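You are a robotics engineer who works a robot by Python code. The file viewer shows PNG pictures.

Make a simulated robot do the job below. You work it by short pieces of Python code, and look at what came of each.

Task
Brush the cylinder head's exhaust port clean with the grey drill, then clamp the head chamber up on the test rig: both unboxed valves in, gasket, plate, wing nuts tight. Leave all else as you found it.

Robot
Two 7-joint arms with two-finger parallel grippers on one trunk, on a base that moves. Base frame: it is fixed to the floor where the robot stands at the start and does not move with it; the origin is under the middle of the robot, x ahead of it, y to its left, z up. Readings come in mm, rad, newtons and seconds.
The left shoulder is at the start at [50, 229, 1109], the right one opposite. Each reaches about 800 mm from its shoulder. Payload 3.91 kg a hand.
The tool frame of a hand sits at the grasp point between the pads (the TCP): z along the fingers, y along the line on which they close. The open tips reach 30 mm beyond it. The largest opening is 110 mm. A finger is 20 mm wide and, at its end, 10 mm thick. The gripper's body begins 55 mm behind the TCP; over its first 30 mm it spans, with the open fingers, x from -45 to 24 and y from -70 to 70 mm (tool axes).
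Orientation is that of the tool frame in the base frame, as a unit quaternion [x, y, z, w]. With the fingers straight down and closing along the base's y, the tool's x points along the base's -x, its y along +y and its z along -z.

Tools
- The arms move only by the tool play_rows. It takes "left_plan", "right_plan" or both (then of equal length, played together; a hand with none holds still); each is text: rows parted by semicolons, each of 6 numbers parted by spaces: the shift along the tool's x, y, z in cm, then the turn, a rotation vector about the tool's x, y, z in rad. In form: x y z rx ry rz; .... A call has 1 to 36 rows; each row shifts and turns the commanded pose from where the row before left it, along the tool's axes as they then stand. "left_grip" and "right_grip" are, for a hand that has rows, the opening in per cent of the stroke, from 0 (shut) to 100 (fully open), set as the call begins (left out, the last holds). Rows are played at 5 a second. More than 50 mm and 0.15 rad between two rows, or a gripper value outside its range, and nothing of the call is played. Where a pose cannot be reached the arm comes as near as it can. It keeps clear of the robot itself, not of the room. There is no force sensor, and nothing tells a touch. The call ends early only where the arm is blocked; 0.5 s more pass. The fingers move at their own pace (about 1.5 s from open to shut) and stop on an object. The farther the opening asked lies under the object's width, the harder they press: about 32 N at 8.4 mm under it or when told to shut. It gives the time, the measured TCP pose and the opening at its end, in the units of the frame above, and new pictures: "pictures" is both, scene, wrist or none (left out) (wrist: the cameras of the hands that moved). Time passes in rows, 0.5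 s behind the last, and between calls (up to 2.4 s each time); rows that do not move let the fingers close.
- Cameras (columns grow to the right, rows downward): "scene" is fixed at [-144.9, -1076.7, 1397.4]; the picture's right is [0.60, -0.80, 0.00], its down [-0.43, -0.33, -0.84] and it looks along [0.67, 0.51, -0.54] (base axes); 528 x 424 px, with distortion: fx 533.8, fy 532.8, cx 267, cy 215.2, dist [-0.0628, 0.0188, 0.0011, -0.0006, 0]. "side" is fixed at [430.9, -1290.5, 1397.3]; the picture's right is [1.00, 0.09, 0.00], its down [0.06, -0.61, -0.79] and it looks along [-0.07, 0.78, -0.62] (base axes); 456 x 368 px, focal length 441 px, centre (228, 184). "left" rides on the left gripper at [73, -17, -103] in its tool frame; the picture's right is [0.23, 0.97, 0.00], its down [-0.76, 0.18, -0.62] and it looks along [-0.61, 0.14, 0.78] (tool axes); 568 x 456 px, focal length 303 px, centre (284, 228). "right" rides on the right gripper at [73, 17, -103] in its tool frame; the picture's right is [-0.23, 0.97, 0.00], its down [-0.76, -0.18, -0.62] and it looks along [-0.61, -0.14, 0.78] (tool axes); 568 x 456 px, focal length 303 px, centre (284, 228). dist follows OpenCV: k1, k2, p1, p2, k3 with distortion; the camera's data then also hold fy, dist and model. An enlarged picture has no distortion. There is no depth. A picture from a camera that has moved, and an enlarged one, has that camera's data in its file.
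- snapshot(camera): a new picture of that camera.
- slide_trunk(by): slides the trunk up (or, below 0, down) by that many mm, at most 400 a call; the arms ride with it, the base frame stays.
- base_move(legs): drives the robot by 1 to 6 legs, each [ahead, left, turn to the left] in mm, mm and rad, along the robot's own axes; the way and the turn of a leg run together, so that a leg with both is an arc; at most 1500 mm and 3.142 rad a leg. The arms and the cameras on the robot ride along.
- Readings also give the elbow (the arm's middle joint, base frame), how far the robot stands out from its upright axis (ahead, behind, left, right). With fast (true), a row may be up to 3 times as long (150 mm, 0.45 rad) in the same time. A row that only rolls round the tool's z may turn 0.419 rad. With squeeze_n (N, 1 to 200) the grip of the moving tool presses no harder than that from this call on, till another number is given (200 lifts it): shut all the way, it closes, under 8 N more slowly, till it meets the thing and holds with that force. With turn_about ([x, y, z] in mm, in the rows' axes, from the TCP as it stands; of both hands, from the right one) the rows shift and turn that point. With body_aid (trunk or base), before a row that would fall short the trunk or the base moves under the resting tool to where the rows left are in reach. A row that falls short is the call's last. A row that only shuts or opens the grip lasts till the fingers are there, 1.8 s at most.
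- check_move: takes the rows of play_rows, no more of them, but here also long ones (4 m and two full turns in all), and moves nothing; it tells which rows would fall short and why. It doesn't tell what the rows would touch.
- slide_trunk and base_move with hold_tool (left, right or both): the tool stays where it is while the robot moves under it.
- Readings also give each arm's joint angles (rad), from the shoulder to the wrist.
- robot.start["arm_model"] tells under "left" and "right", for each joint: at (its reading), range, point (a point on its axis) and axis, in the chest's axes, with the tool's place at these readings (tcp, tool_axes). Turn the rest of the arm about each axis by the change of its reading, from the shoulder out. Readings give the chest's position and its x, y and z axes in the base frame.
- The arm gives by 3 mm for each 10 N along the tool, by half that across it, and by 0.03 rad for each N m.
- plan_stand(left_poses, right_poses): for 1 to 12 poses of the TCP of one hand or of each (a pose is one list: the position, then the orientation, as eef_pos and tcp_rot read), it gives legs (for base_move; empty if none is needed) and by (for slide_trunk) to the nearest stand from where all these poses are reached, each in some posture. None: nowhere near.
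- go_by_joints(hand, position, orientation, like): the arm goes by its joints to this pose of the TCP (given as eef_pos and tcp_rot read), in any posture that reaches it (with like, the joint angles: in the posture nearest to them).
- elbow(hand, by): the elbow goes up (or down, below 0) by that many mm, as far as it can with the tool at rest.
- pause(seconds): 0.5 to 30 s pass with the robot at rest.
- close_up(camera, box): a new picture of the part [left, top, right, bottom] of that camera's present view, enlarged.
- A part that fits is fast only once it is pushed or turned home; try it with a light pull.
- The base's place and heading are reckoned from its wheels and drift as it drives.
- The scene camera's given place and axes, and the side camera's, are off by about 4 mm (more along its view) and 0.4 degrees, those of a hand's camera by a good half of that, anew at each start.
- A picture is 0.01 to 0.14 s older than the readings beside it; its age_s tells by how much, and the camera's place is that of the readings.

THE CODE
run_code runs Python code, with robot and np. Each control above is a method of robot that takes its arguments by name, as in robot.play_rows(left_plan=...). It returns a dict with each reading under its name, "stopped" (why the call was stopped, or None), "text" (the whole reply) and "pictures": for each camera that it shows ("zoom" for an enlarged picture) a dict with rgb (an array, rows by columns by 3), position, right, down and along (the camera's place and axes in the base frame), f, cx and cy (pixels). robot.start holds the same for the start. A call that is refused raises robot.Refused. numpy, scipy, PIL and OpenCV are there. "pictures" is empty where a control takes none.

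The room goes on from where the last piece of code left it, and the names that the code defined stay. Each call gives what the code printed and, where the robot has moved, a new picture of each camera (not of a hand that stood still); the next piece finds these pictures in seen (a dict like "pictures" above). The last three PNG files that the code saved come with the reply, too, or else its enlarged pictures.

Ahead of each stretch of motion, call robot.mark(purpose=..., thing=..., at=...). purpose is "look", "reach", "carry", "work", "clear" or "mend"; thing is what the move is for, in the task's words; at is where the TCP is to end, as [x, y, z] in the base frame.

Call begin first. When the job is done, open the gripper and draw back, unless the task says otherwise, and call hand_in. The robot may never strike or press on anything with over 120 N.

Request:
begin()

```text
The code runs in /workdir/runs/start0.
clock: 0.0
left_eef_pos: [416.3, -26.8, 1015.3]
left_tcp_rot: [0.0, 1.0, 0.0, -0.001]
left_gripper_width: 109.9
left_joint angles: [1.716, 0.175, -1.438, 1.587, 1.717, -1.724, 1.433]
left_elbow: [354.3, 262.4, 1156.0]
right_eef_pos: [324.3, -385.4, 1040.9]
right_tcp_rot: [0.0, 1.0, 0.0, 0.0]
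right_gripper_width: 110.1
right_joint angles: [1.037, 1.454, -0.564, 2.094, -1.374, 2.011, -2.487]
right_elbow: [100.4, -535.9, 1102.2]
trunk travel left (down, up): [-329.0, 174.0]
robot x, y, heading: [-0.8, -3.2, 0.001]
stands out: [461.0, 295.0, 319.0, 601.0]
chest position: [-0.6, 0.5, 1108.0]
chest axes: [[1.0, 0.0, 0.0], [0.0, 1.0, 0.0], [0.0, 0.0, 1.0]]
at 0 s; pictures: scene, right, left, side
```

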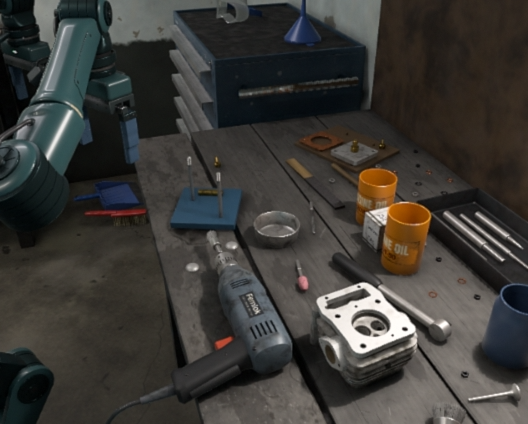

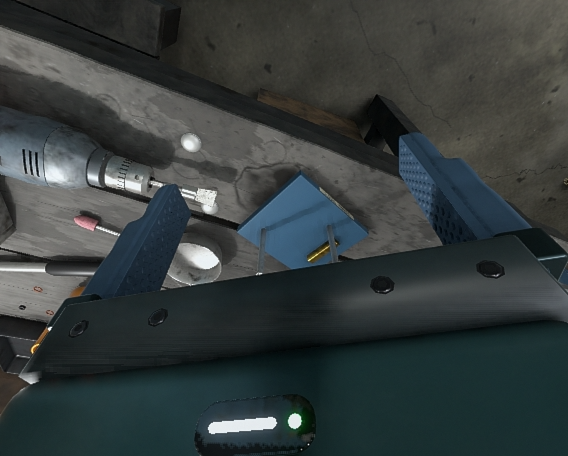

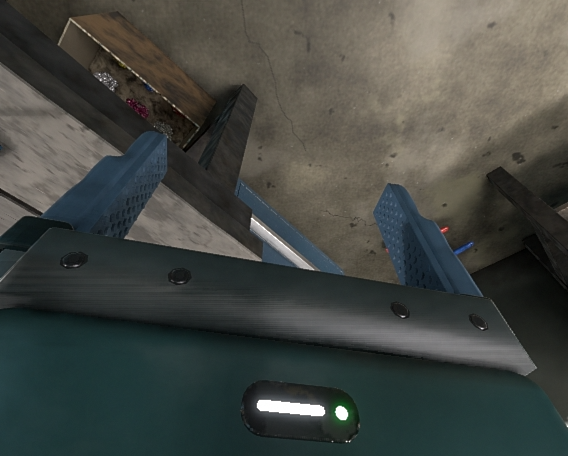

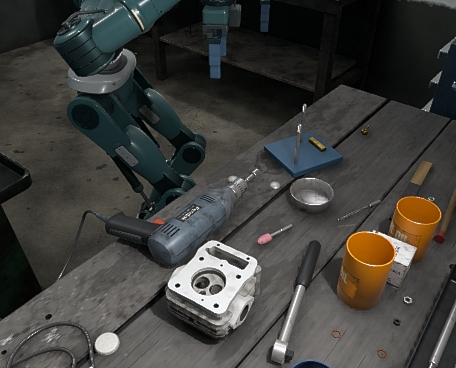

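```python
import json
print({k:(v if k not in('pictures',) else list(v)) for k,v in robot.start.items()})
for k,v in robot.start['pictures'].items():
    print(k,{a:b for a,b in v.items() if a!='rgb'})
from PIL import Image
def zoom(cam,box,name=None):
    r=robot.close_up(camera=cam,box=box)
    p=r['pictures']['zoom']
    if name: Image.fromarray(p['rgb']).save(name)
    return p
z1=zoom('scene',[160,135,310,285],'z1.png')
z2=zoom('scene',[270,110,420,230],'z2.png')
z3=zoom('scene',[290,260,440,400],'z3.png')
print({a:b for a,b in z1.items() if a!='rgb'}, z1['rgb'].shape)
```

```text
{'stopped': None, 'text': 'clock: 0.0\nleft_eef_pos: [416.3, -26.8, 1015.3]\nleft_tcp_rot: [0.0, 1.0, 0.0, -0.001]\nleft_gripper_width: 109.9\nleft_joint angles: [1.716, 0.175, -1.438, 1.587, 1.717, -1.724, 1.433]\nleft_elbow: [354.3, 262.4, 1156.0]\nright_eef_pos: [324.3, -385.4, 1040.9]\nright_tcp_rot: [0.0, 1.0, 0.0, 0.0]\nright_gripper_width: 110.1\nright_joint angles: [1.037, 1.454, -0.564, 2.094, -1.374, 2.011, -2.487]\nright_elbow: [100.4, -535.9, 1102.2]\ntrunk travel left (down, up): [-329.0, 174.0]\nrobot x, y, heading: [-0.8, -3.2, 0.001]\nstands out: [461.0, 295.0, 319.0, 601.0]\nchest position: [-0.6, 0.5, 1108.0]\nchest axes: [[1.0, 0.0, 0.0], [0.0, 1.0, 0.0], [0.0, 0.0, 1.0]]', 'clock': 0.0, 'left_eef_pos': [416.3, -26.8, 1015.3], 'left_tcp_rot': [0.0, 1.0, 0.0, -0.001], 'left_gripper_width': 109.9, 'left_joint angles': [1.716, 0.175, -1.438, 1.587, 1.717, -1.724, 1.433], 'left_elbow': [354.3, 262.4, 1156.0], 'right_eef_pos': [324.3, -385.4, 1040.9], 'right_tcp_rot': [0.0, 1.0, 0.0, 0.0], 'right_gripper_width': 110.1, 'right_joint angles': [1.037, 1.454, -0.564, 2.094, -1.374, 2.011, -2.487], 'right_elbow': [100.4, -535.9, 1102.2], 'trunk travel left (down, up)': [-329.0, 174.0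], 'robot x, y, heading': [-0.8, -3.2, 0.001], 'stands out': [461.0, 295.0, 319.0, 601.0], 'chest position': [-0.6, 0.5, 1108.0], 'chest axes': [[1.0, 0.0, 0.0], [0.0, 1.0, 0.0], [0.0, 0.0, 1.0]], 'pictures': ['scene', 'right', 'left', 'side'], 'arm_model': {'left': {'at': [1.71514, 0.17418, -1.43833, 1.58581, 1.71705, -1.72473, 1.43222], 'range': [[-1.15192, 2.96706], [-0.40143, 2.56563], [-2.56563, 2.56563], [0.03491, 2.51327], [-2.86234, 2.86234], [-2.00713, 2.00713], [-3.00197, 3.00197]], 'point': [[50.0, 164.6, 0.0], [50.0, 229.0, 0.0], [140.6, 245.1, 13.2], [355.2, 263.2, 47.0], [387.8, 172.4, 64.6], [415.6, -27.2, 95.9], [415.6, -27.2, 40.9]], 'axis': [[0.0, -1.0, 0.0], [-0.1438, 0.0, 0.9896], [-0.9746, -0.1734, -0.1416], [0.1652, -0.13, -0.9777], [-0.1365, 0.9787, -0.1532], [-0.9904, -0.1381, 0.0001], [0.0001, 0.0, 1.0]], 'slides': [False, False, False, False, False, False, False], 'tcp': [415.6, -27.2, -94.1], 'tool_axes': [[-1.0, 0.0, 0.0001], [0.0, 1.0, 0.0], [-0.0001, 0.0, -1.0]]}, 'right': {'at': [1.0362, 1.45438, -0.56374, 2.09509, -1.37357, 2.00992, -2.48744], 'range': [[-1.15192, 2.96706], [-0.40143, 2.56563], [-2.56563, 2.56563], [0.03491, 2.51327], [-2.86234, 2.86234], [-2.00713, 2.00713], [-3.00197, 3.00197]], 'point': [[50.0, -164.6, 0.0], [50.0, -229.0, 0.0], [59.3, -321.4, -5.5], [98.7, -535.7, -9.2], [178.3, -499.3, 35.2], [324.8, -387.0, 121.9], [324.8, -387.0, 66.9]], 'axis': [[0.0, -1.0, 0.0], [-0.5094, 0.0, -0.8605], [0.1, -0.9932, -0.0592], [-0.4502, -0.0982, 0.8875], [0.7181, 0.5509, 0.4252], [-0.6086, 0.7935, -0.0002], [0.0002, -0.0001, -1.0]], 'slides': [False, False, False, False, False, False, False], 'tcp': [324.8, -387.0, -68.1], 'tool_axes': [[-1.0, -0.0001, -0.0002], [-0.0001, 1.0, -0.0001], [0.0002, -0.0001, -1.0]]}}}
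scene {'position': array([ -144.9, -1076.7,  1397.4]), 'right': array([ 0.6028, -0.7979,  0.    ]), 'down': array([-0.4332, -0.3273, -0.8398]), 'along': array([ 0.67  ,  0.5062, -0.543 ]), 'f': 533.8, 'cx': 267.0, 'cy': 215.2, 'fy': 532.8, 'dist': array([-0.0628,  0.0188,  0.0011, -0.0006,  0.    ]), 'model': 'radial', 'age_s': 0.067}
right {'position': array([ 251.1, -369.7, 1144.5]), 'right': array([ 2.263e-01,  9.741e-01, -5.000e-04]), 'down': array([ 0.7614, -0.1766,  0.6238]), 'along': array([ 0.6074, -0.1416, -0.7816]), 'f': 302.7, 'cx': 284.0, 'cy': 228.0, 'age_s': 0.024}
left {'position': array([ 342.7,  -43.8, 1117.7]), 'right': array([-2.261e-01,  9.741e-01,  6.000e-04]), 'down': array([0.7616, 0.1764, 0.6237]), 'along': array([ 0.6074,  0.1415, -0.7817]), 'f': 302.7, 'cx': 284.0, 'cy': 228.0, 'age_s': 0.039}
side {'position': array([  430.9, -1290.5,  1397.3]), 'right': array([0.9958, 0.0916, 0.    ]), 'down': array([ 0.0564, -0.6132, -0.7879]), 'along': array([-0.0722,  0.7846, -0.6158]), 'f': 441.2, 'cx': 228.0, 'cy': 184.0, 'age_s': 0.064}
{'position': array([ -144.9, -1076.7,  1397.4]), 'right': array([ 0.6028, -0.7979,  0.    ]), 'down': array([-0.4332, -0.3273, -0.8398]), 'along': array([ 0.67  ,  0.5062, -0.543 ]), 'f': 1503.8, 'cx': 354.5, 'cy': 227.3, 'age_s': 0.067} (425, 528, 3)
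at 0 s; pictures: z1.png, z2.png, z3.png
```

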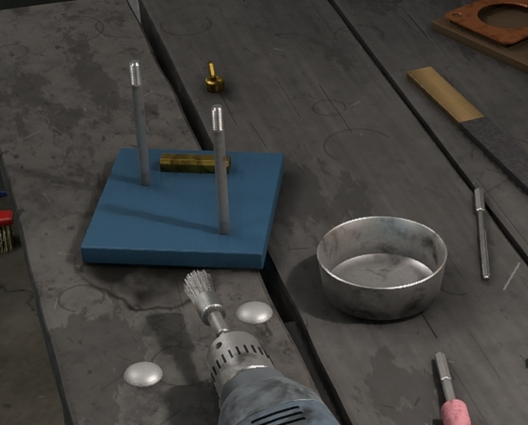

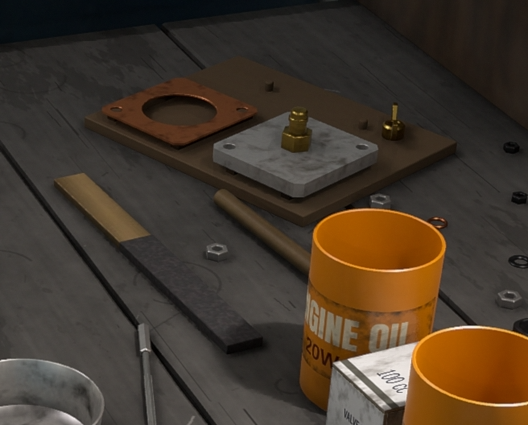

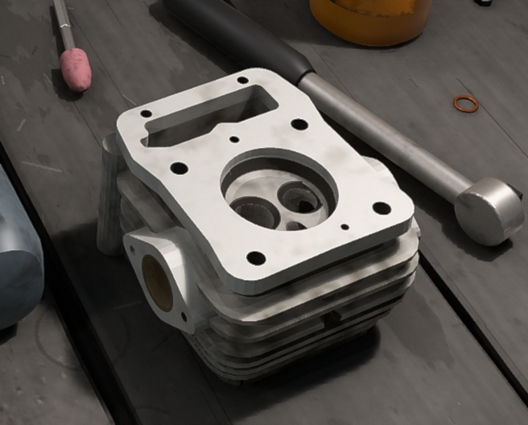

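```python
z1=zoom('side',[150,230,280,350],'z1.png')
z2=zoom('side',[250,90,390,230],'z2.png')
z3=zoom('side',[330,150,456,330],'z3.png')
```

```text
at 0 s; pictures: z1.png, z2.png, z3.png
```

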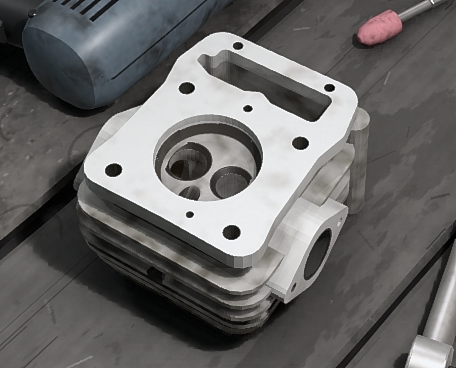

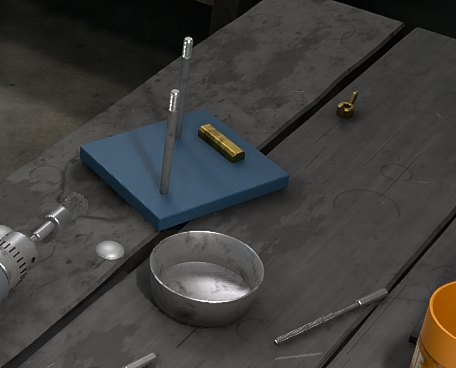

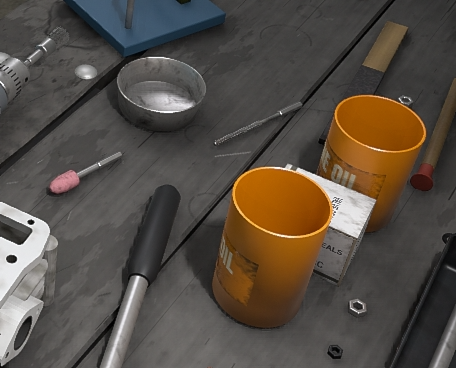

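```python
z1=zoom('scene',[340,160,528,320],'z1.png')
z2=zoom('scene',[380,290,528,424],'z2.png')
z3=zoom('scene',[100,220,320,424],'z3.png')
```

```text
at 0 s; pictures: z1.png, z2.png, z3.png
```

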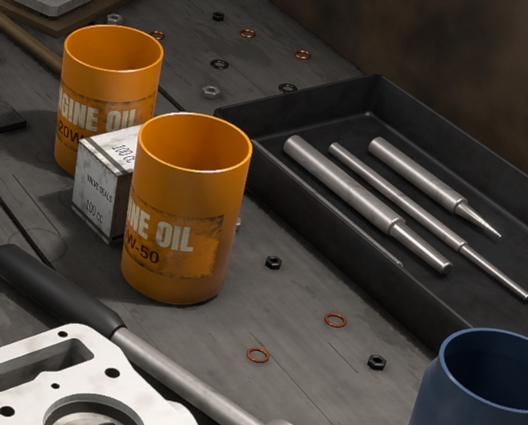

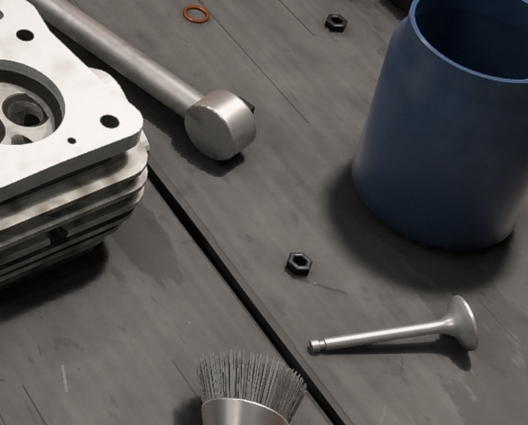

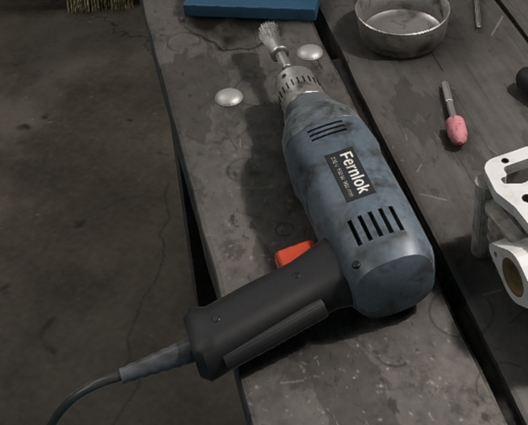

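```python
z1=zoom('scene',[175,220,255,284],'z1.png')
z2=zoom('side',[0,260,135,368],'z2.png')
z3=zoom('right',[130,110,270,240],'z3.png')
```

```text
at 0 s; pictures: z1.png, z2.png, z3.png
```

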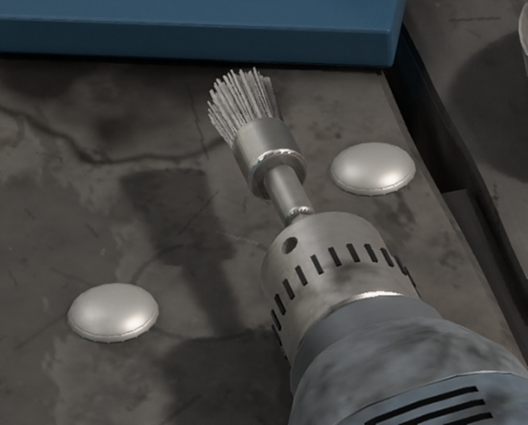

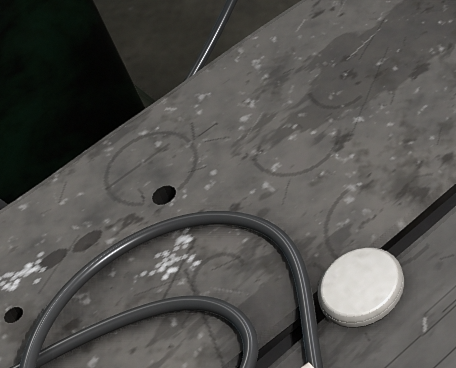

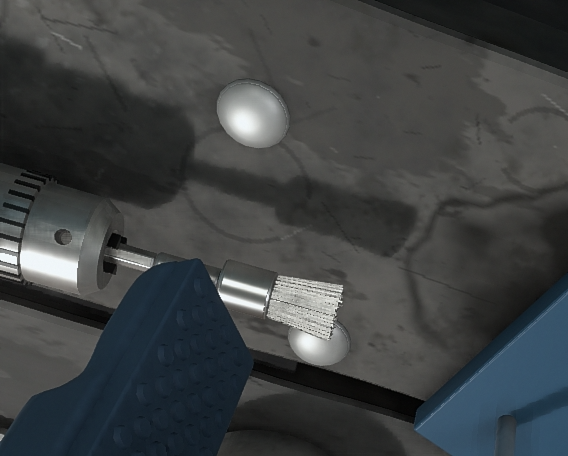

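```python
z1=zoom('scene',[295,120,405,190],'z1.png')
z2=zoom('scene',[160,0,400,140],'z2.png')
z3=zoom('side',[256,240,456,368],'z3.png')
```

```text
at 0 s; pictures: z1.png, z2.png, z3.png
```

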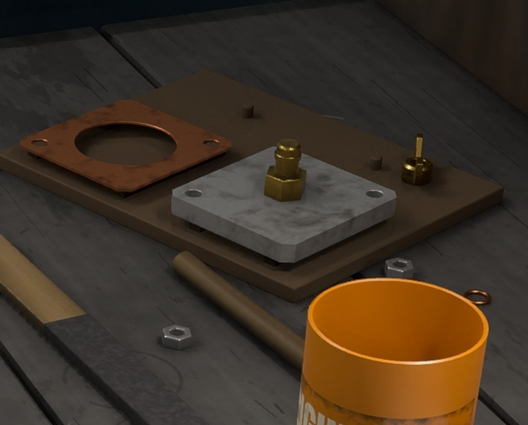

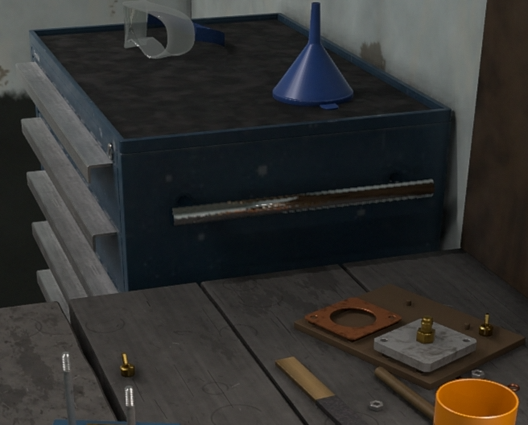

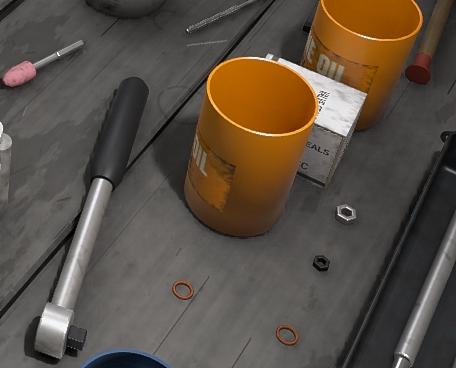

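```python
import cv2
from PIL import Image, ImageDraw
from scipy.spatial.transform import Rotation as Rot
np.set_printoptions(precision=1,suppress=True,linewidth=150)
def ray(p,u,v):
    f=p['f'];fy=p.get('fy',f)
    x=(u-p['cx'])/f;y=(v-p['cy'])/fy
    if p.get('dist') is not None and np.any(p['dist']):
        K=np.array([[f,0,p['cx']],[0,fy,p['cy']],[0,0,1.]])
        x,y=cv2.undistortPoints(np.array([[[u,v]]],float),K,np.array(p['dist']))[0,0]
    d=p['along']+x*p['right']+y*p['down']
    return np.array(p['position'],float),d/np.linalg.norm(d)
def onz(p,u,v,z):
    o,d=ray(p,u,v);return o+d*(z-o[2])/d[2]
def tri(*obs):
    A=np.zeros((3,3));b=np.zeros(3);R=[]
    for p,u,v in obs:
        o,d=ray(p,u,v);M=np.eye(3)-np.outer(d,d);A+=M;b+=M@o;R.append((o,M))
    X=np.linalg.solve(A,b)
    return X,[round(float(np.linalg.norm(M@(X-o))),1) for o,M in R]
def proj(p,X):
    X=np.asarray(X,float)-p['position']
    x=X@p['right']/(X@p['along']);y=X@p['down']/(X@p['along'])
    if p.get('dist') is not None and np.any(p['dist']):
        k1,k2,p1,p2,k3=p['dist'];r2=x*x+y*y;g=1+k1*r2+k2*r2*r2+k3*r2**3
        x,y=x*g+2*p1*x*y+p2*(r2+2*x*x),y*g+p1*(r2+2*y*y)+2*p2*x*y
    return np.array([p['cx']+p['f']*x,p['cy']+p.get('fy',p['f'])*y])
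def show(p,name,k=2,grid=50,pts=None):
    im=Image.fromarray(p['rgb']).resize((p['rgb'].shape[1]*k,p['rgb'].shape[0]*k),Image.LANCZOS)
    d=ImageDraw.Draw(im)
    if grid:
        for u in range(0,p['rgb'].shape[1],grid):
            d.line([((u+.5)*k,0),((u+.5)*k,8)],fill='yellow');d.text(((u+.5)*k+2,8),str(u),fill='yellow')
        for v in range(0,p['rgb'].shape[0],grid):
            d.line([(0,(v+.5)*k),(8,(v+.5)*k)],fill='yellow');d.text((10,(v+.5)*k),str(v),fill='yellow')
    if pts is not None:
        for X in pts:
            u,v=(proj(p,X)+.5)*k
            d.line([(u-3,v),(u+3,v)],fill='red');d.line([(u,v-3),(u,v+3)],fill='red')
    im.save(name)
S_rig=zoom('scene',[160,135,310,285]); D_rig=zoom('side',[250,90,390,230])
S_head=zoom('scene',[290,260,440,400]); D_head=zoom('side',[150,230,280,350])
print('stud far top',tri((S_rig,135,62),(D_rig,188,39)))
print('stud near top',tri((S_rig,217,106),(D_rig,175,91)))
print('stud far base',tri((S_rig,145,184),(D_rig,178,138)))
print('stud near base',tri((S_rig,224,233),(D_rig,164,192)))
print('rig corners',tri((S_rig,82,248),(D_rig,80,147)),tri((S_rig,265,253),(D_rig,159,220)),tri((S_rig,283,153),(D_rig,289,176)))
print('wingnut',tri((S_rig,214,80),(D_rig,345,107)))
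print('bolt',tri((S_rig,254,311),(D_rig,109,249)))
print('holes')
for a,b in [((256,258),(113,170)),((382,208),(232,232)),((299,124),(300,143)),((179,168),(187,88)),((146,113),(238,46)),((243,80),(330,88)),((234,139),(248,108)),((345,227),(190,214))]:
    print(tri((S_head,*a),(D_head,*b)))
```

```text
stud far top (array([ 521.8, -379. ,  921.2]), [1.0, 1.0])
stud near top (array([ 507.5, -468.5,  921.2]), [0.9, 0.9])
stud far base (array([ 523.7, -376.2,  818.7]), [0.9, 0.9])
stud near base (array([ 508. , -467.6,  820.3]), [1.7, 1.7])
rig corners (array([ 434.3, -401.6,  819.6]), [1.2, 1.2]) (array([ 502.6, -510.1,  822.4]), [0.9, 0.9]) (array([ 618. , -431.6,  820.6]), [0.5, 0.5])
wingnut (array([ 686.7, -299.7,  814.5]), [1.1, 1.1])
bolt (array([ 462.5, -533.4,  807. ]), [1.1, 1.1])
holes
(array([ 318.6, -882.1,  881.4]), [1.2, 1.2])
(array([ 379.2, -912.7,  881.7]), [1.4, 1.4])
(array([ 406.4, -857.7,  881.9]), [1.0, 1.0])
(array([ 346.6, -826.9,  881.4]), [1.1, 1.1])
(array([ 369.2, -795.2,  881.6]), [0.9, 0.9])
(array([ 419. , -820.5,  881.7]), [1.1, 1.1])
(array([ 378.8, -837.8,  881.7]), [1.2, 1.2])
(array([ 358.7, -904.5,  881.6]), [1.4, 1.4])
at 0 s; pictures: 018_zoom.png, 019_zoom.png, 020_zoom.png
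```

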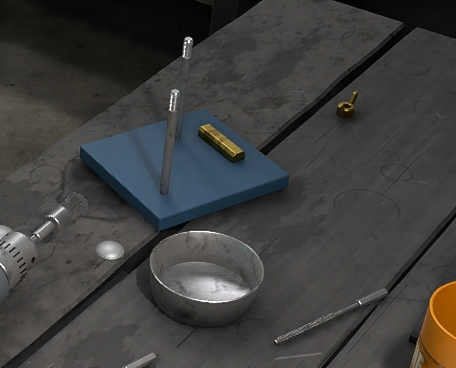

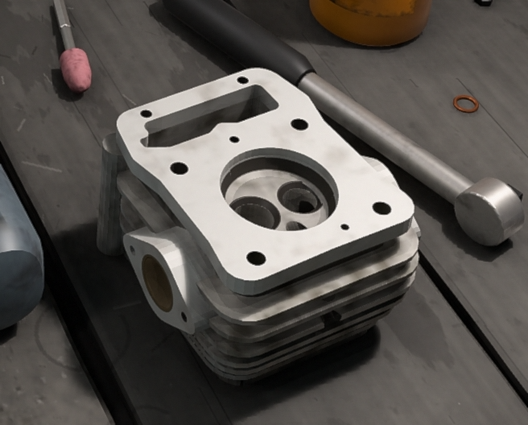

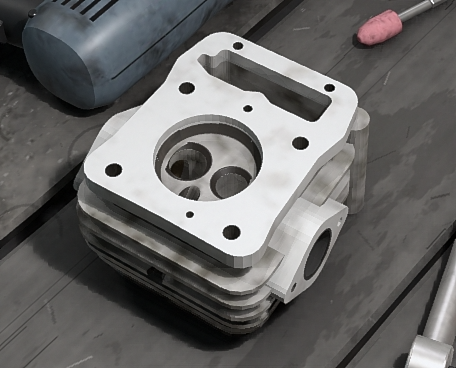

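```python
def ortho(p,z,xr,yr,s=1.0):
    # image: columns along -y (left = +y), rows along -x (top=+x)
    xs=np.arange(xr[1],xr[0],-1/s); ys=np.arange(yr[1],yr[0],-1/s)
    Y,X=np.meshgrid(ys,xs)
    P=np.stack([X,Y,np.full_like(X,z)],-1)-p['position']
    dd=P@p['along']
    x=P@p['right']/dd;y=P@p['down']/dd
    if p.get('dist') is not None and np.any(p['dist']):
        k1,k2,p1,p2,k3=p['dist'];r2=x*x+y*y;g=1+k1*r2+k2*r2*r2+k3*r2**3
        x,y=x*g+2*p1*x*y+p2*(r2+2*x*x),y*g+p1*(r2+2*y*y)+2*p2*x*y
    u=(p['cx']+p['f']*x).astype(np.float32);v=(p['cy']+p.get('fy',p['f'])*y).astype(np.float32)
    u[dd<=0]=-10
    return cv2.remap(p['rgb'],u,v,cv2.INTER_CUBIC)
def ortho_show(p,z,xr,yr,s,name,step=100,gain=1.0):
    a=ortho(p,z,xr,yr,s)
    a=np.clip(a.astype(float)*gain,0,255).astype(np.uint8)
    im=Image.fromarray(a);d=ImageDraw.Draw(im)
    for x in range(int(np.ceil(xr[0]/step)*step),int(xr[1])+1,step):
        r=(xr[1]-x)*s;d.text((2,r-5),str(x),fill='yellow')
        for y in range(int(np.ceil(yr[0]/step)*step),int(yr[1])+1,step):
            c=(yr[1]-y)*s;d.line([(c-3,r),(c+3,r)],fill='cyan');d.line([(c,r-3),(c,r+3)],fill='cyan')
    for y in range(int(np.ceil(yr[0]/step)*step),int(yr[1])+1,step):
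        d.text(((yr[1]-y)*s-10,2),str(y),fill='yellow')
    im.save(name)
P0=robot.start['pictures']
ortho_show(P0['scene'],805,(-200,1300),(-1400,100),0.7,'o1.png',gain=1.5)
ortho_show(P0['side'],805,(-200,1300),(-1400,100),0.7,'o2.png',gain=1.5)
a=zoom('scene',[305,320,355,375]);b=zoom('side',[220,285,270,335])
Image.fromarray(np.hstack([a['rgb'][:368],b['rgb'][:368]])).save('z3.png')
```

```text
at 0 s; pictures: o1.png, o2.png, z3.png
```

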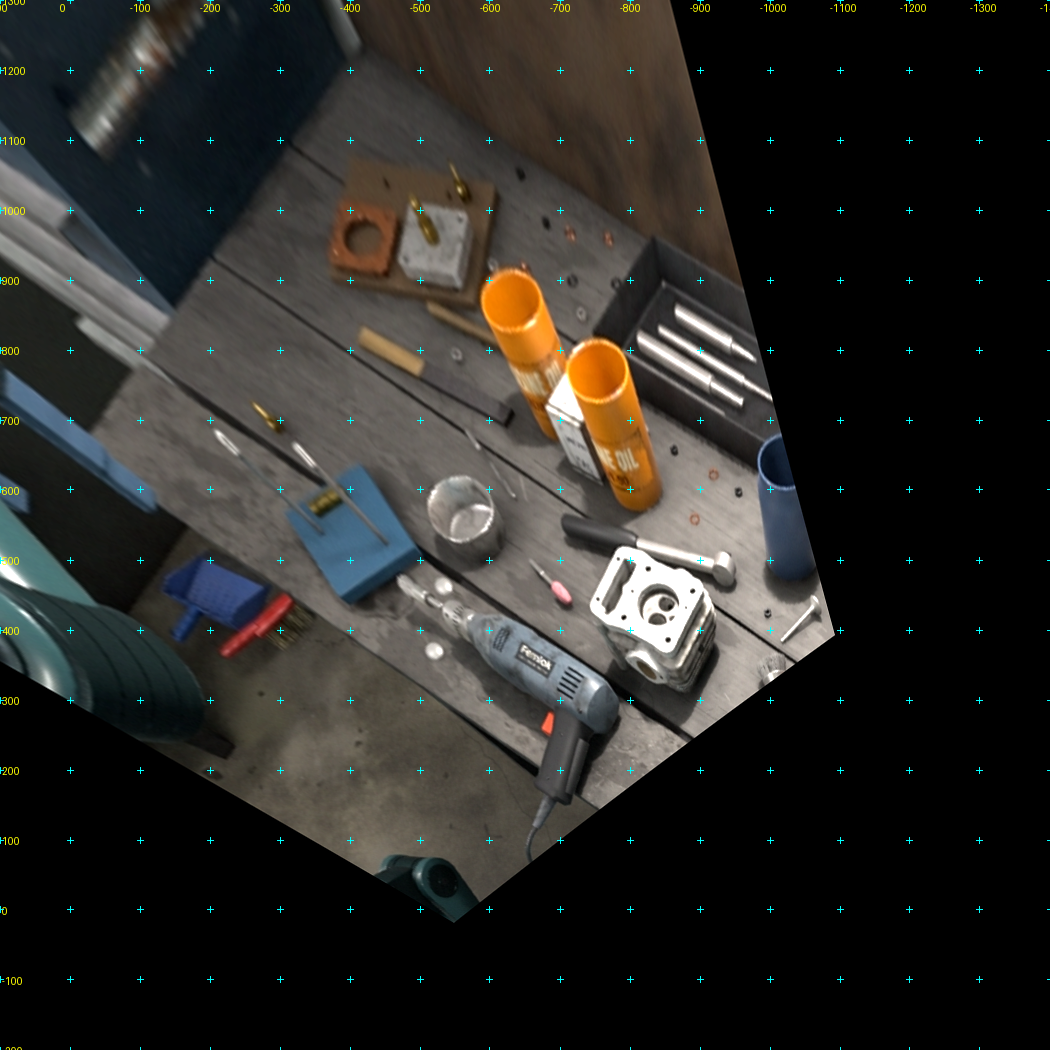

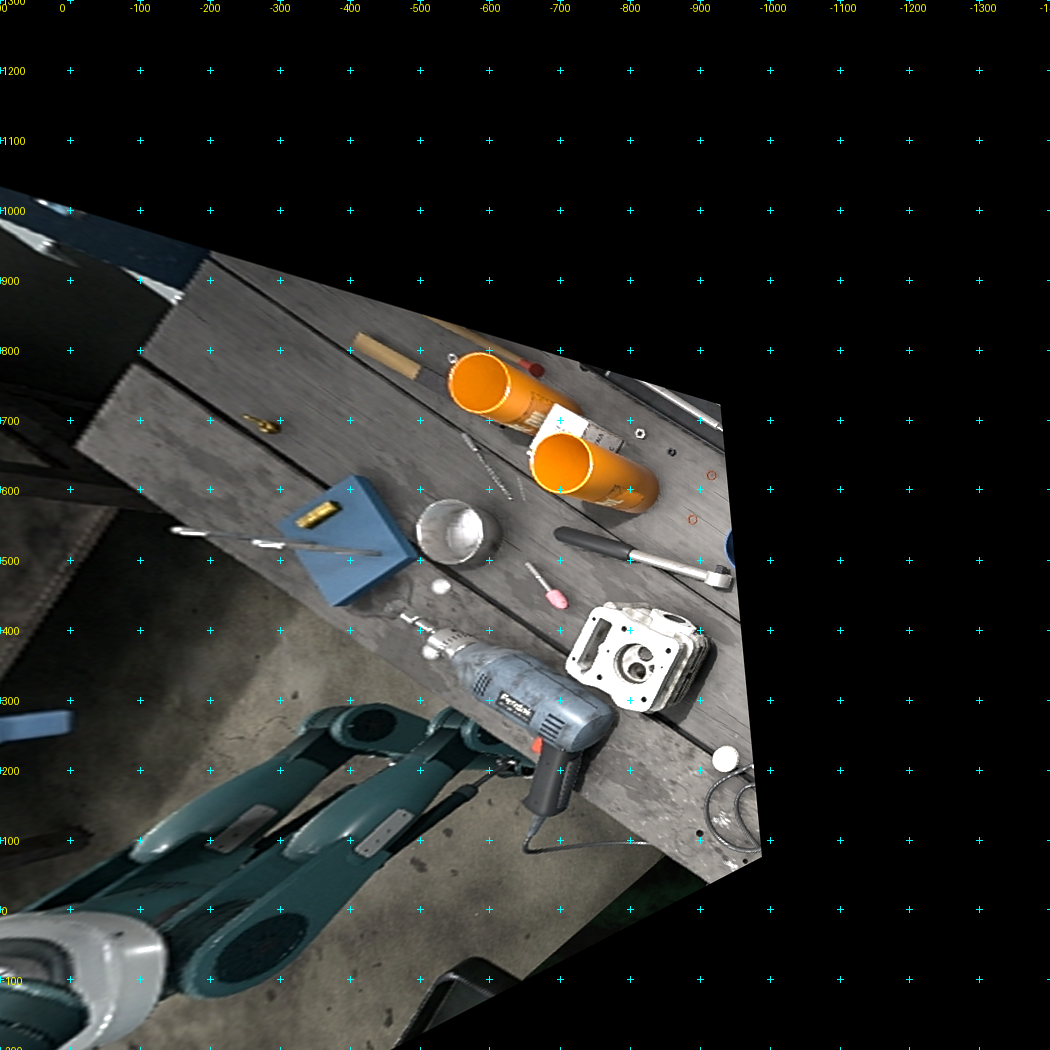

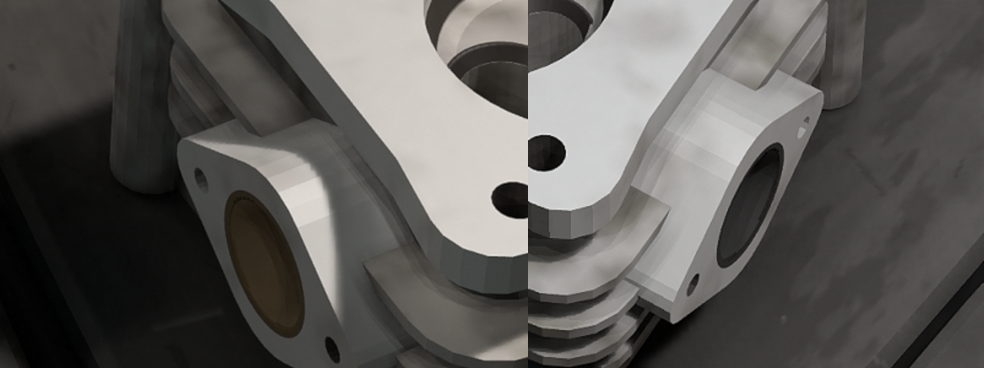

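```python
z1=zoom('scene',[420,190,528,300],'z1.png')
z2=zoom('side',[380,230,456,368],'z2.png')
z3=zoom('scene',[455,370,528,424],'z3.png')
```

```text
at 0 s; pictures: z1.png, z2.png, z3.png
```

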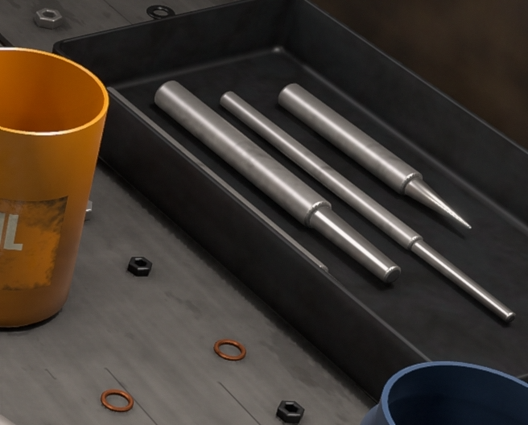

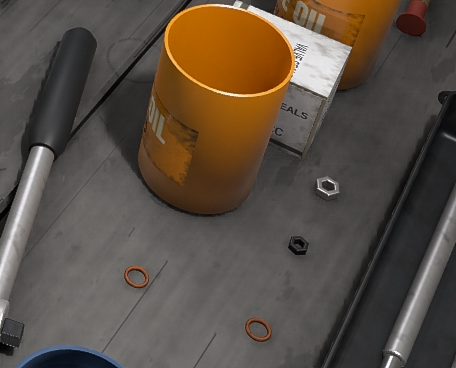

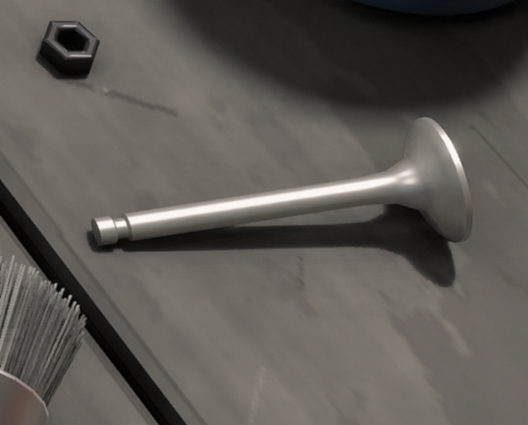

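```python
def bright(p,name,k=2,g=0.6):
    a=(255*(p['rgb']/255.)**g).astype(np.uint8)
    q=dict(p);q['rgb']=a;show(q,name,k=k)
bright(P0['side'],'z1.png');bright(P0['scene'],'z2.png');bright(P0['right'],'z3.png')
```

```text
at 0 s; pictures: z1.png, z2.png, z3.png
```

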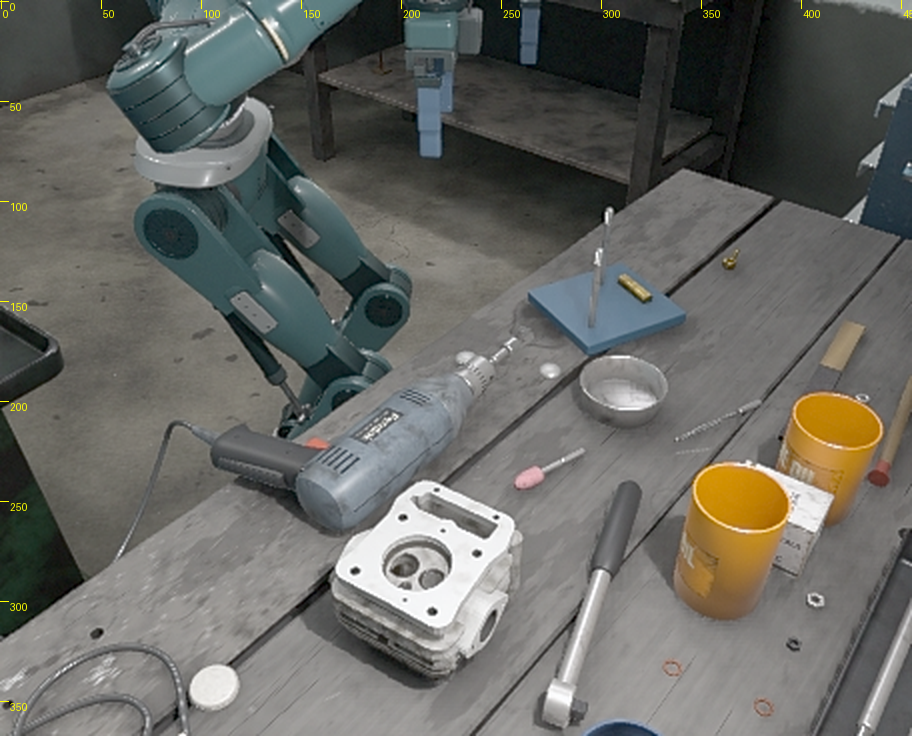

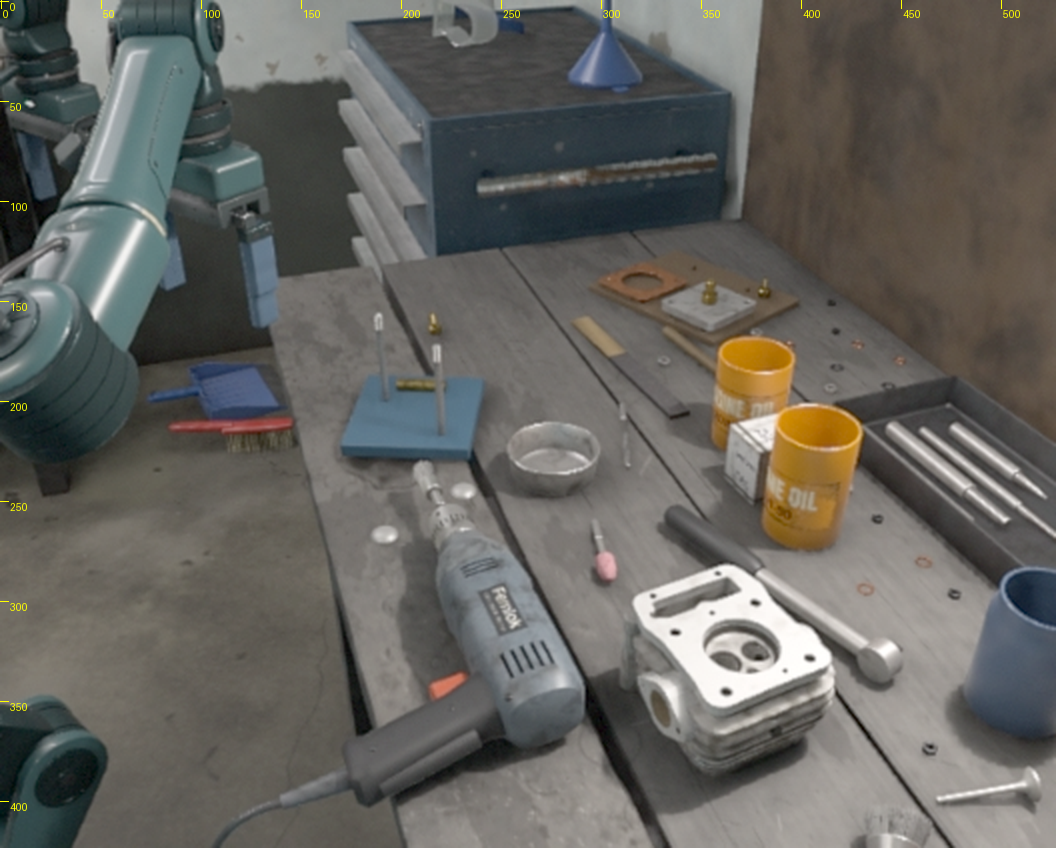

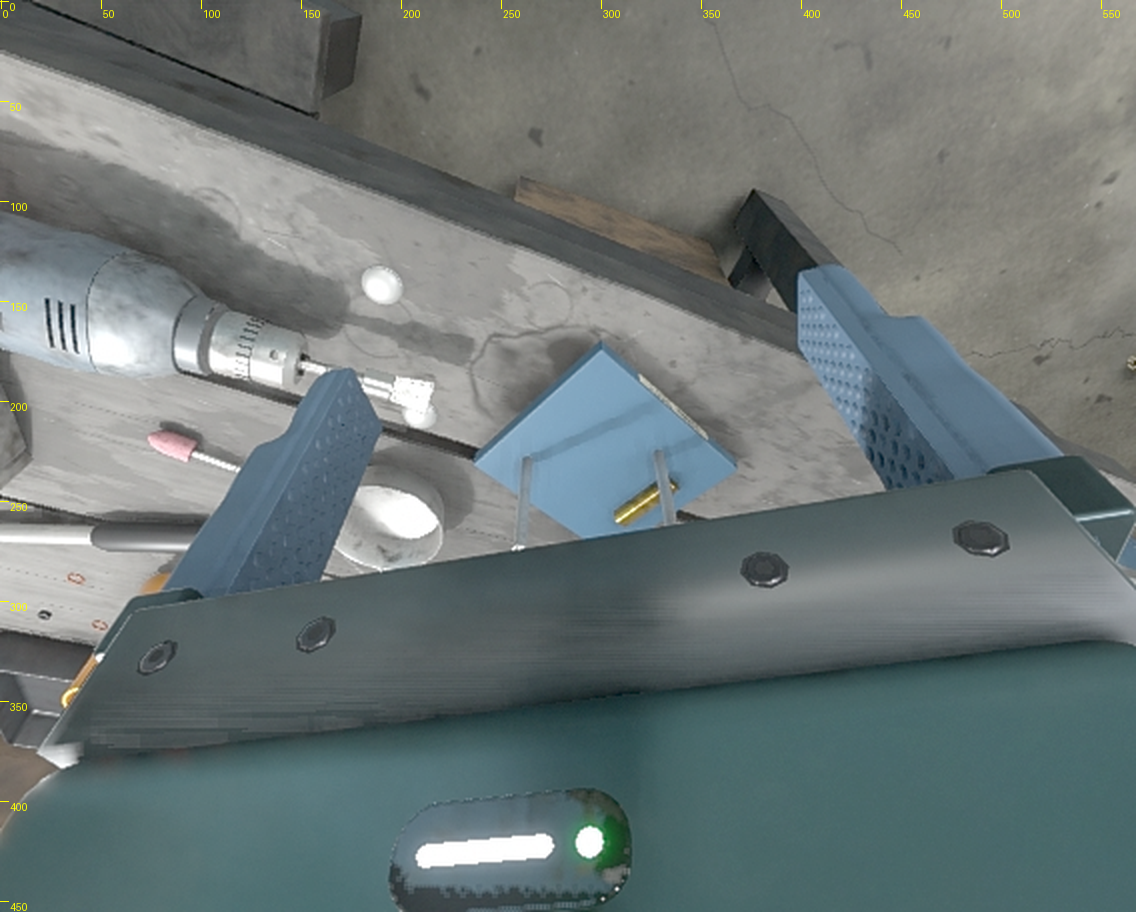

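```python
for z in (700,800,900,1000): print(z,onz(P0['side'],31,178,z),onz(P0['side'],0,152,z),onz(P0['side'],0,198,z))
print('cart body edge',[onz(P0['side'],41,290,z) for z in (0,200,400)],[onz(P0['side'],0,213,z) for z in (500,600,700,800)])
print('knee R', tri((P0['scene'],37,387),(P0['side'],181,200)))
for z in (400,500,600): print('kneeL',onz(P0['side'],190,154,z))
print('edge',[onz(P0['side'],*q,805) for q in [(342,85),(0,320),(110,245),(250,149)]], [onz(P0['scene'],*q,805) for q in [(135,139),(200,424),(165,290),(370,110)]])
for z in (0,100,300,500,700,750): print('box',z,onz(P0['right'],158,57,z),onz(P0['right'],179,8,z),onz(P0['right'],20,0,z))
z1=zoom('right',[0,0,220,130],'z1.png');bright(z1,'z1.png',g=0.5,k=1)
z2=zoom('side',[0,130,140,330],'z2.png');bright(z2,'z2.png',g=0.5,k=2)
z3=zoom('left',[0,0,300,240],'z3.png');bright(z3,'z3.png',g=0.6,k=2)
```

```text
700 [-165.6 -423.9  700. ] [-306.6 -314.8  700. ] [-205.7 -509.4  700. ]
800 [ -80.  -548.1  800. ] [-200.9 -454.7  800. ] [-114.4 -621.4  800. ]
900 [   5.5 -672.4  900. ] [ -95.1 -594.6  900. ] [ -23.1 -733.4  900. ]
1000 [  91.  -796.7 1000. ] [  10.7 -734.5 1000. ] [  68.2 -845.5 1000. ]
cart body edge [array([-403.4, -251.8,    0. ]), array([-284. , -400.5,  200. ]), array([-164.6, -549.2,  400. ])] [array([-352.8, -353.7,  500. ]), array([-265.5, -458.1,  600. ]), array([-178.1, -562.5,  700. ]), array([ -90.8, -666.9,  800. ])]
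knee R (array([ 168.9, -190.1,  442.5]), [10.0, 10.0])
kneeL [143.9 161.2 400. ]
kneeL [172.7  15.7 500. ]
kneeL [ 201.4 -129.9  600. ]
edge [array([663.6, -14.4, 805. ]), array([  38.1, -912.3,  805. ]), array([ 160.6, -738.6,  805. ]), array([ 402. , -393.6,  805. ])] [array([672.4, -22.2, 805. ]), array([ 141.1, -753.2,  805. ]), array([ 297.3, -527.5,  805. ]), array([1229.8, -421.1,  805. ])]
box 0 [ 335.  -821.2    0. ] [ 228.4 -695.2    0. ] [  101.5 -1154.8     0. ]
box 100 [ 327.6 -781.8  100. ] [ 230.4 -666.7  100. ] [  114.6 -1086.2   100. ]
box 300 [ 313.  -702.9  300. ] [ 234.4 -609.9  300. ] [ 140.7 -949.   300. ]
box 500 [ 298.3 -624.   500. ] [ 238.3 -553.   500. ] [ 166.9 -811.8  500. ]
box 700 [ 283.7 -545.1  700. ] [ 242.3 -496.1  700. ] [ 193.  -674.6  700. ]
box 750 [ 280.  -525.3  750. ] [ 243.3 -481.9  750. ] [ 199.6 -640.3  750. ]
at 0 s; pictures: z1.png, z2.png, z3.png
```

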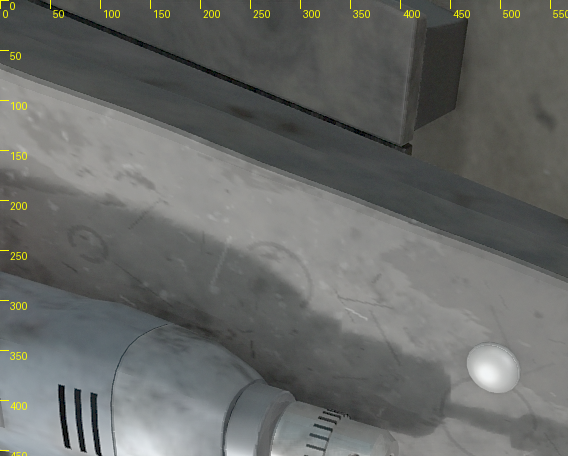

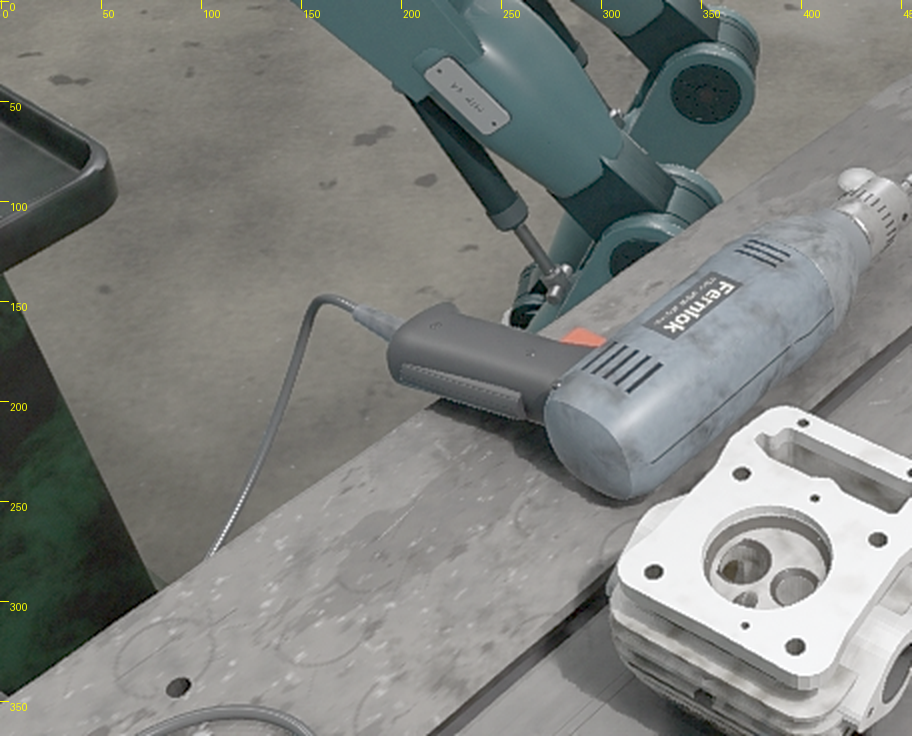

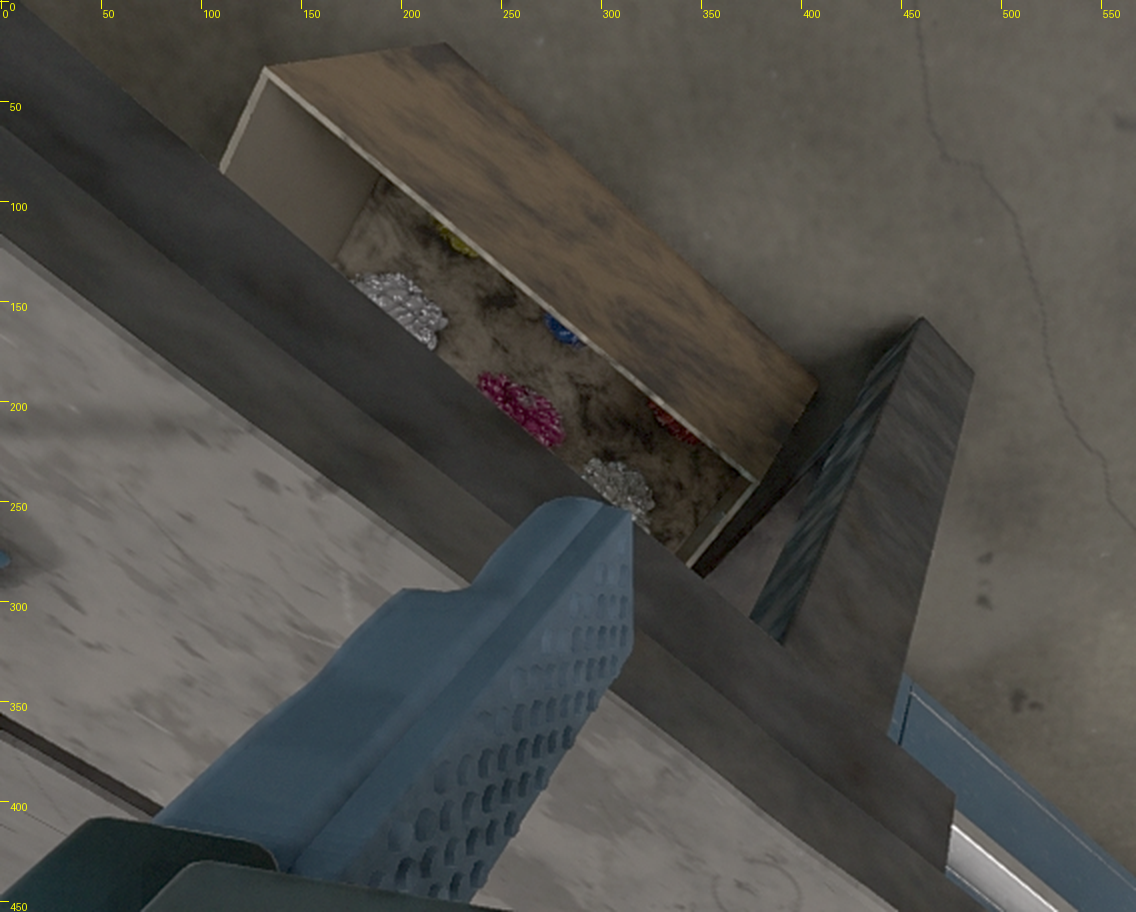

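```python
def ortho2(p,org,e1,e2,r1,r2,s=4.0):
    # image right = e1, image up = e2
    a=np.arange(r1[0],r1[1],1/s); b=np.arange(r2[1],r2[0],-1/s)
    A,B=np.meshgrid(a,b)
    P=np.asarray(org,float)+A[...,None]*np.asarray(e1,float)+B[...,None]*np.asarray(e2,float)-p['position']
    dd=P@p['along']
    x=P@p['right']/dd;y=P@p['down']/dd
    if p.get('dist') is not None and np.any(p['dist']):
        k1,k2,p1,p2,k3=p['dist'];r2_=x*x+y*y;g=1+k1*r2_+k2*r2_*r2_+k3*r2_**3
        x,y=x*g+2*p1*x*y+p2*(r2_+2*x*x),y*g+p1*(r2_+2*y*y)+2*p2*x*y
    u=(p['cx']+p['f']*x).astype(np.float32);v=(p['cy']+p.get('fy',p['f'])*y).astype(np.float32)
    u[dd<=0]=-10
    return cv2.remap(p['rgb'],u,v,cv2.INTER_CUBIC)
def oimg(p,org,e1,e2,r1,r2,s=4.0,step=10,g=1.0):
    a=ortho2(p,org,e1,e2,r1,r2,s)
    a=(255*(a/255.)**g).astype(np.uint8)
    im=Image.fromarray(a);d=ImageDraw.Draw(im)
    for x in np.arange(np.ceil(r1[0]/step)*step,r1[1],step):
        d.text(((x-r1[0])*s-6,2),'%g'%x,fill='yellow')
        for y in np.arange(np.ceil(r2[0]/step)*step,r2[1],step):
            c=(x-r1[0])*s;r=(r2[1]-y)*s
            k=4 if (x==0 or y==0) else 1
            d.line([(c-k,r),(c+k,r)],fill='red');d.line([(c,r-k),(c,r+k)],fill='red')
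    for y in np.arange(np.ceil(r2[0]/step)*step,r2[1],step):
        d.text((2,(r2[1]-y)*s-5),'%g'%y,fill='yellow')
    return np.array(im)
def hd(a): return np.array([np.cos(a),np.sin(a),0.])
Z=np.array([0,0,1.])
H0=np.array([362.7,-869.9,881.6]); ah=np.radians(63.3)
ex=hd(ah-np.pi/2); ey=hd(ah)
a=oimg(S_head,H0,ex,ey,(-70,70),(-60,90));b=oimg(D_head,H0,ex,ey,(-70,70),(-60,90))
Image.fromarray(np.hstack([a,b])).save('z1.png')
S_dr=zoom('scene',[165,225,325,410]);D_dr=zoom('side',[95,155,275,275])
show(S_dr,'z2.png');show(D_dr,'z3.png')
print([proj(P0['scene'],q) for q in ([5.5,-672.4,900],[-37,-610,850],[-80,-548,800])])
```

```text
[array([ 55.3, 416. ]), array([  2.1, 439.2]), array([-45.5, 460.3])]
at 0 s; pictures: z1.png, z2.png, z3.png
```

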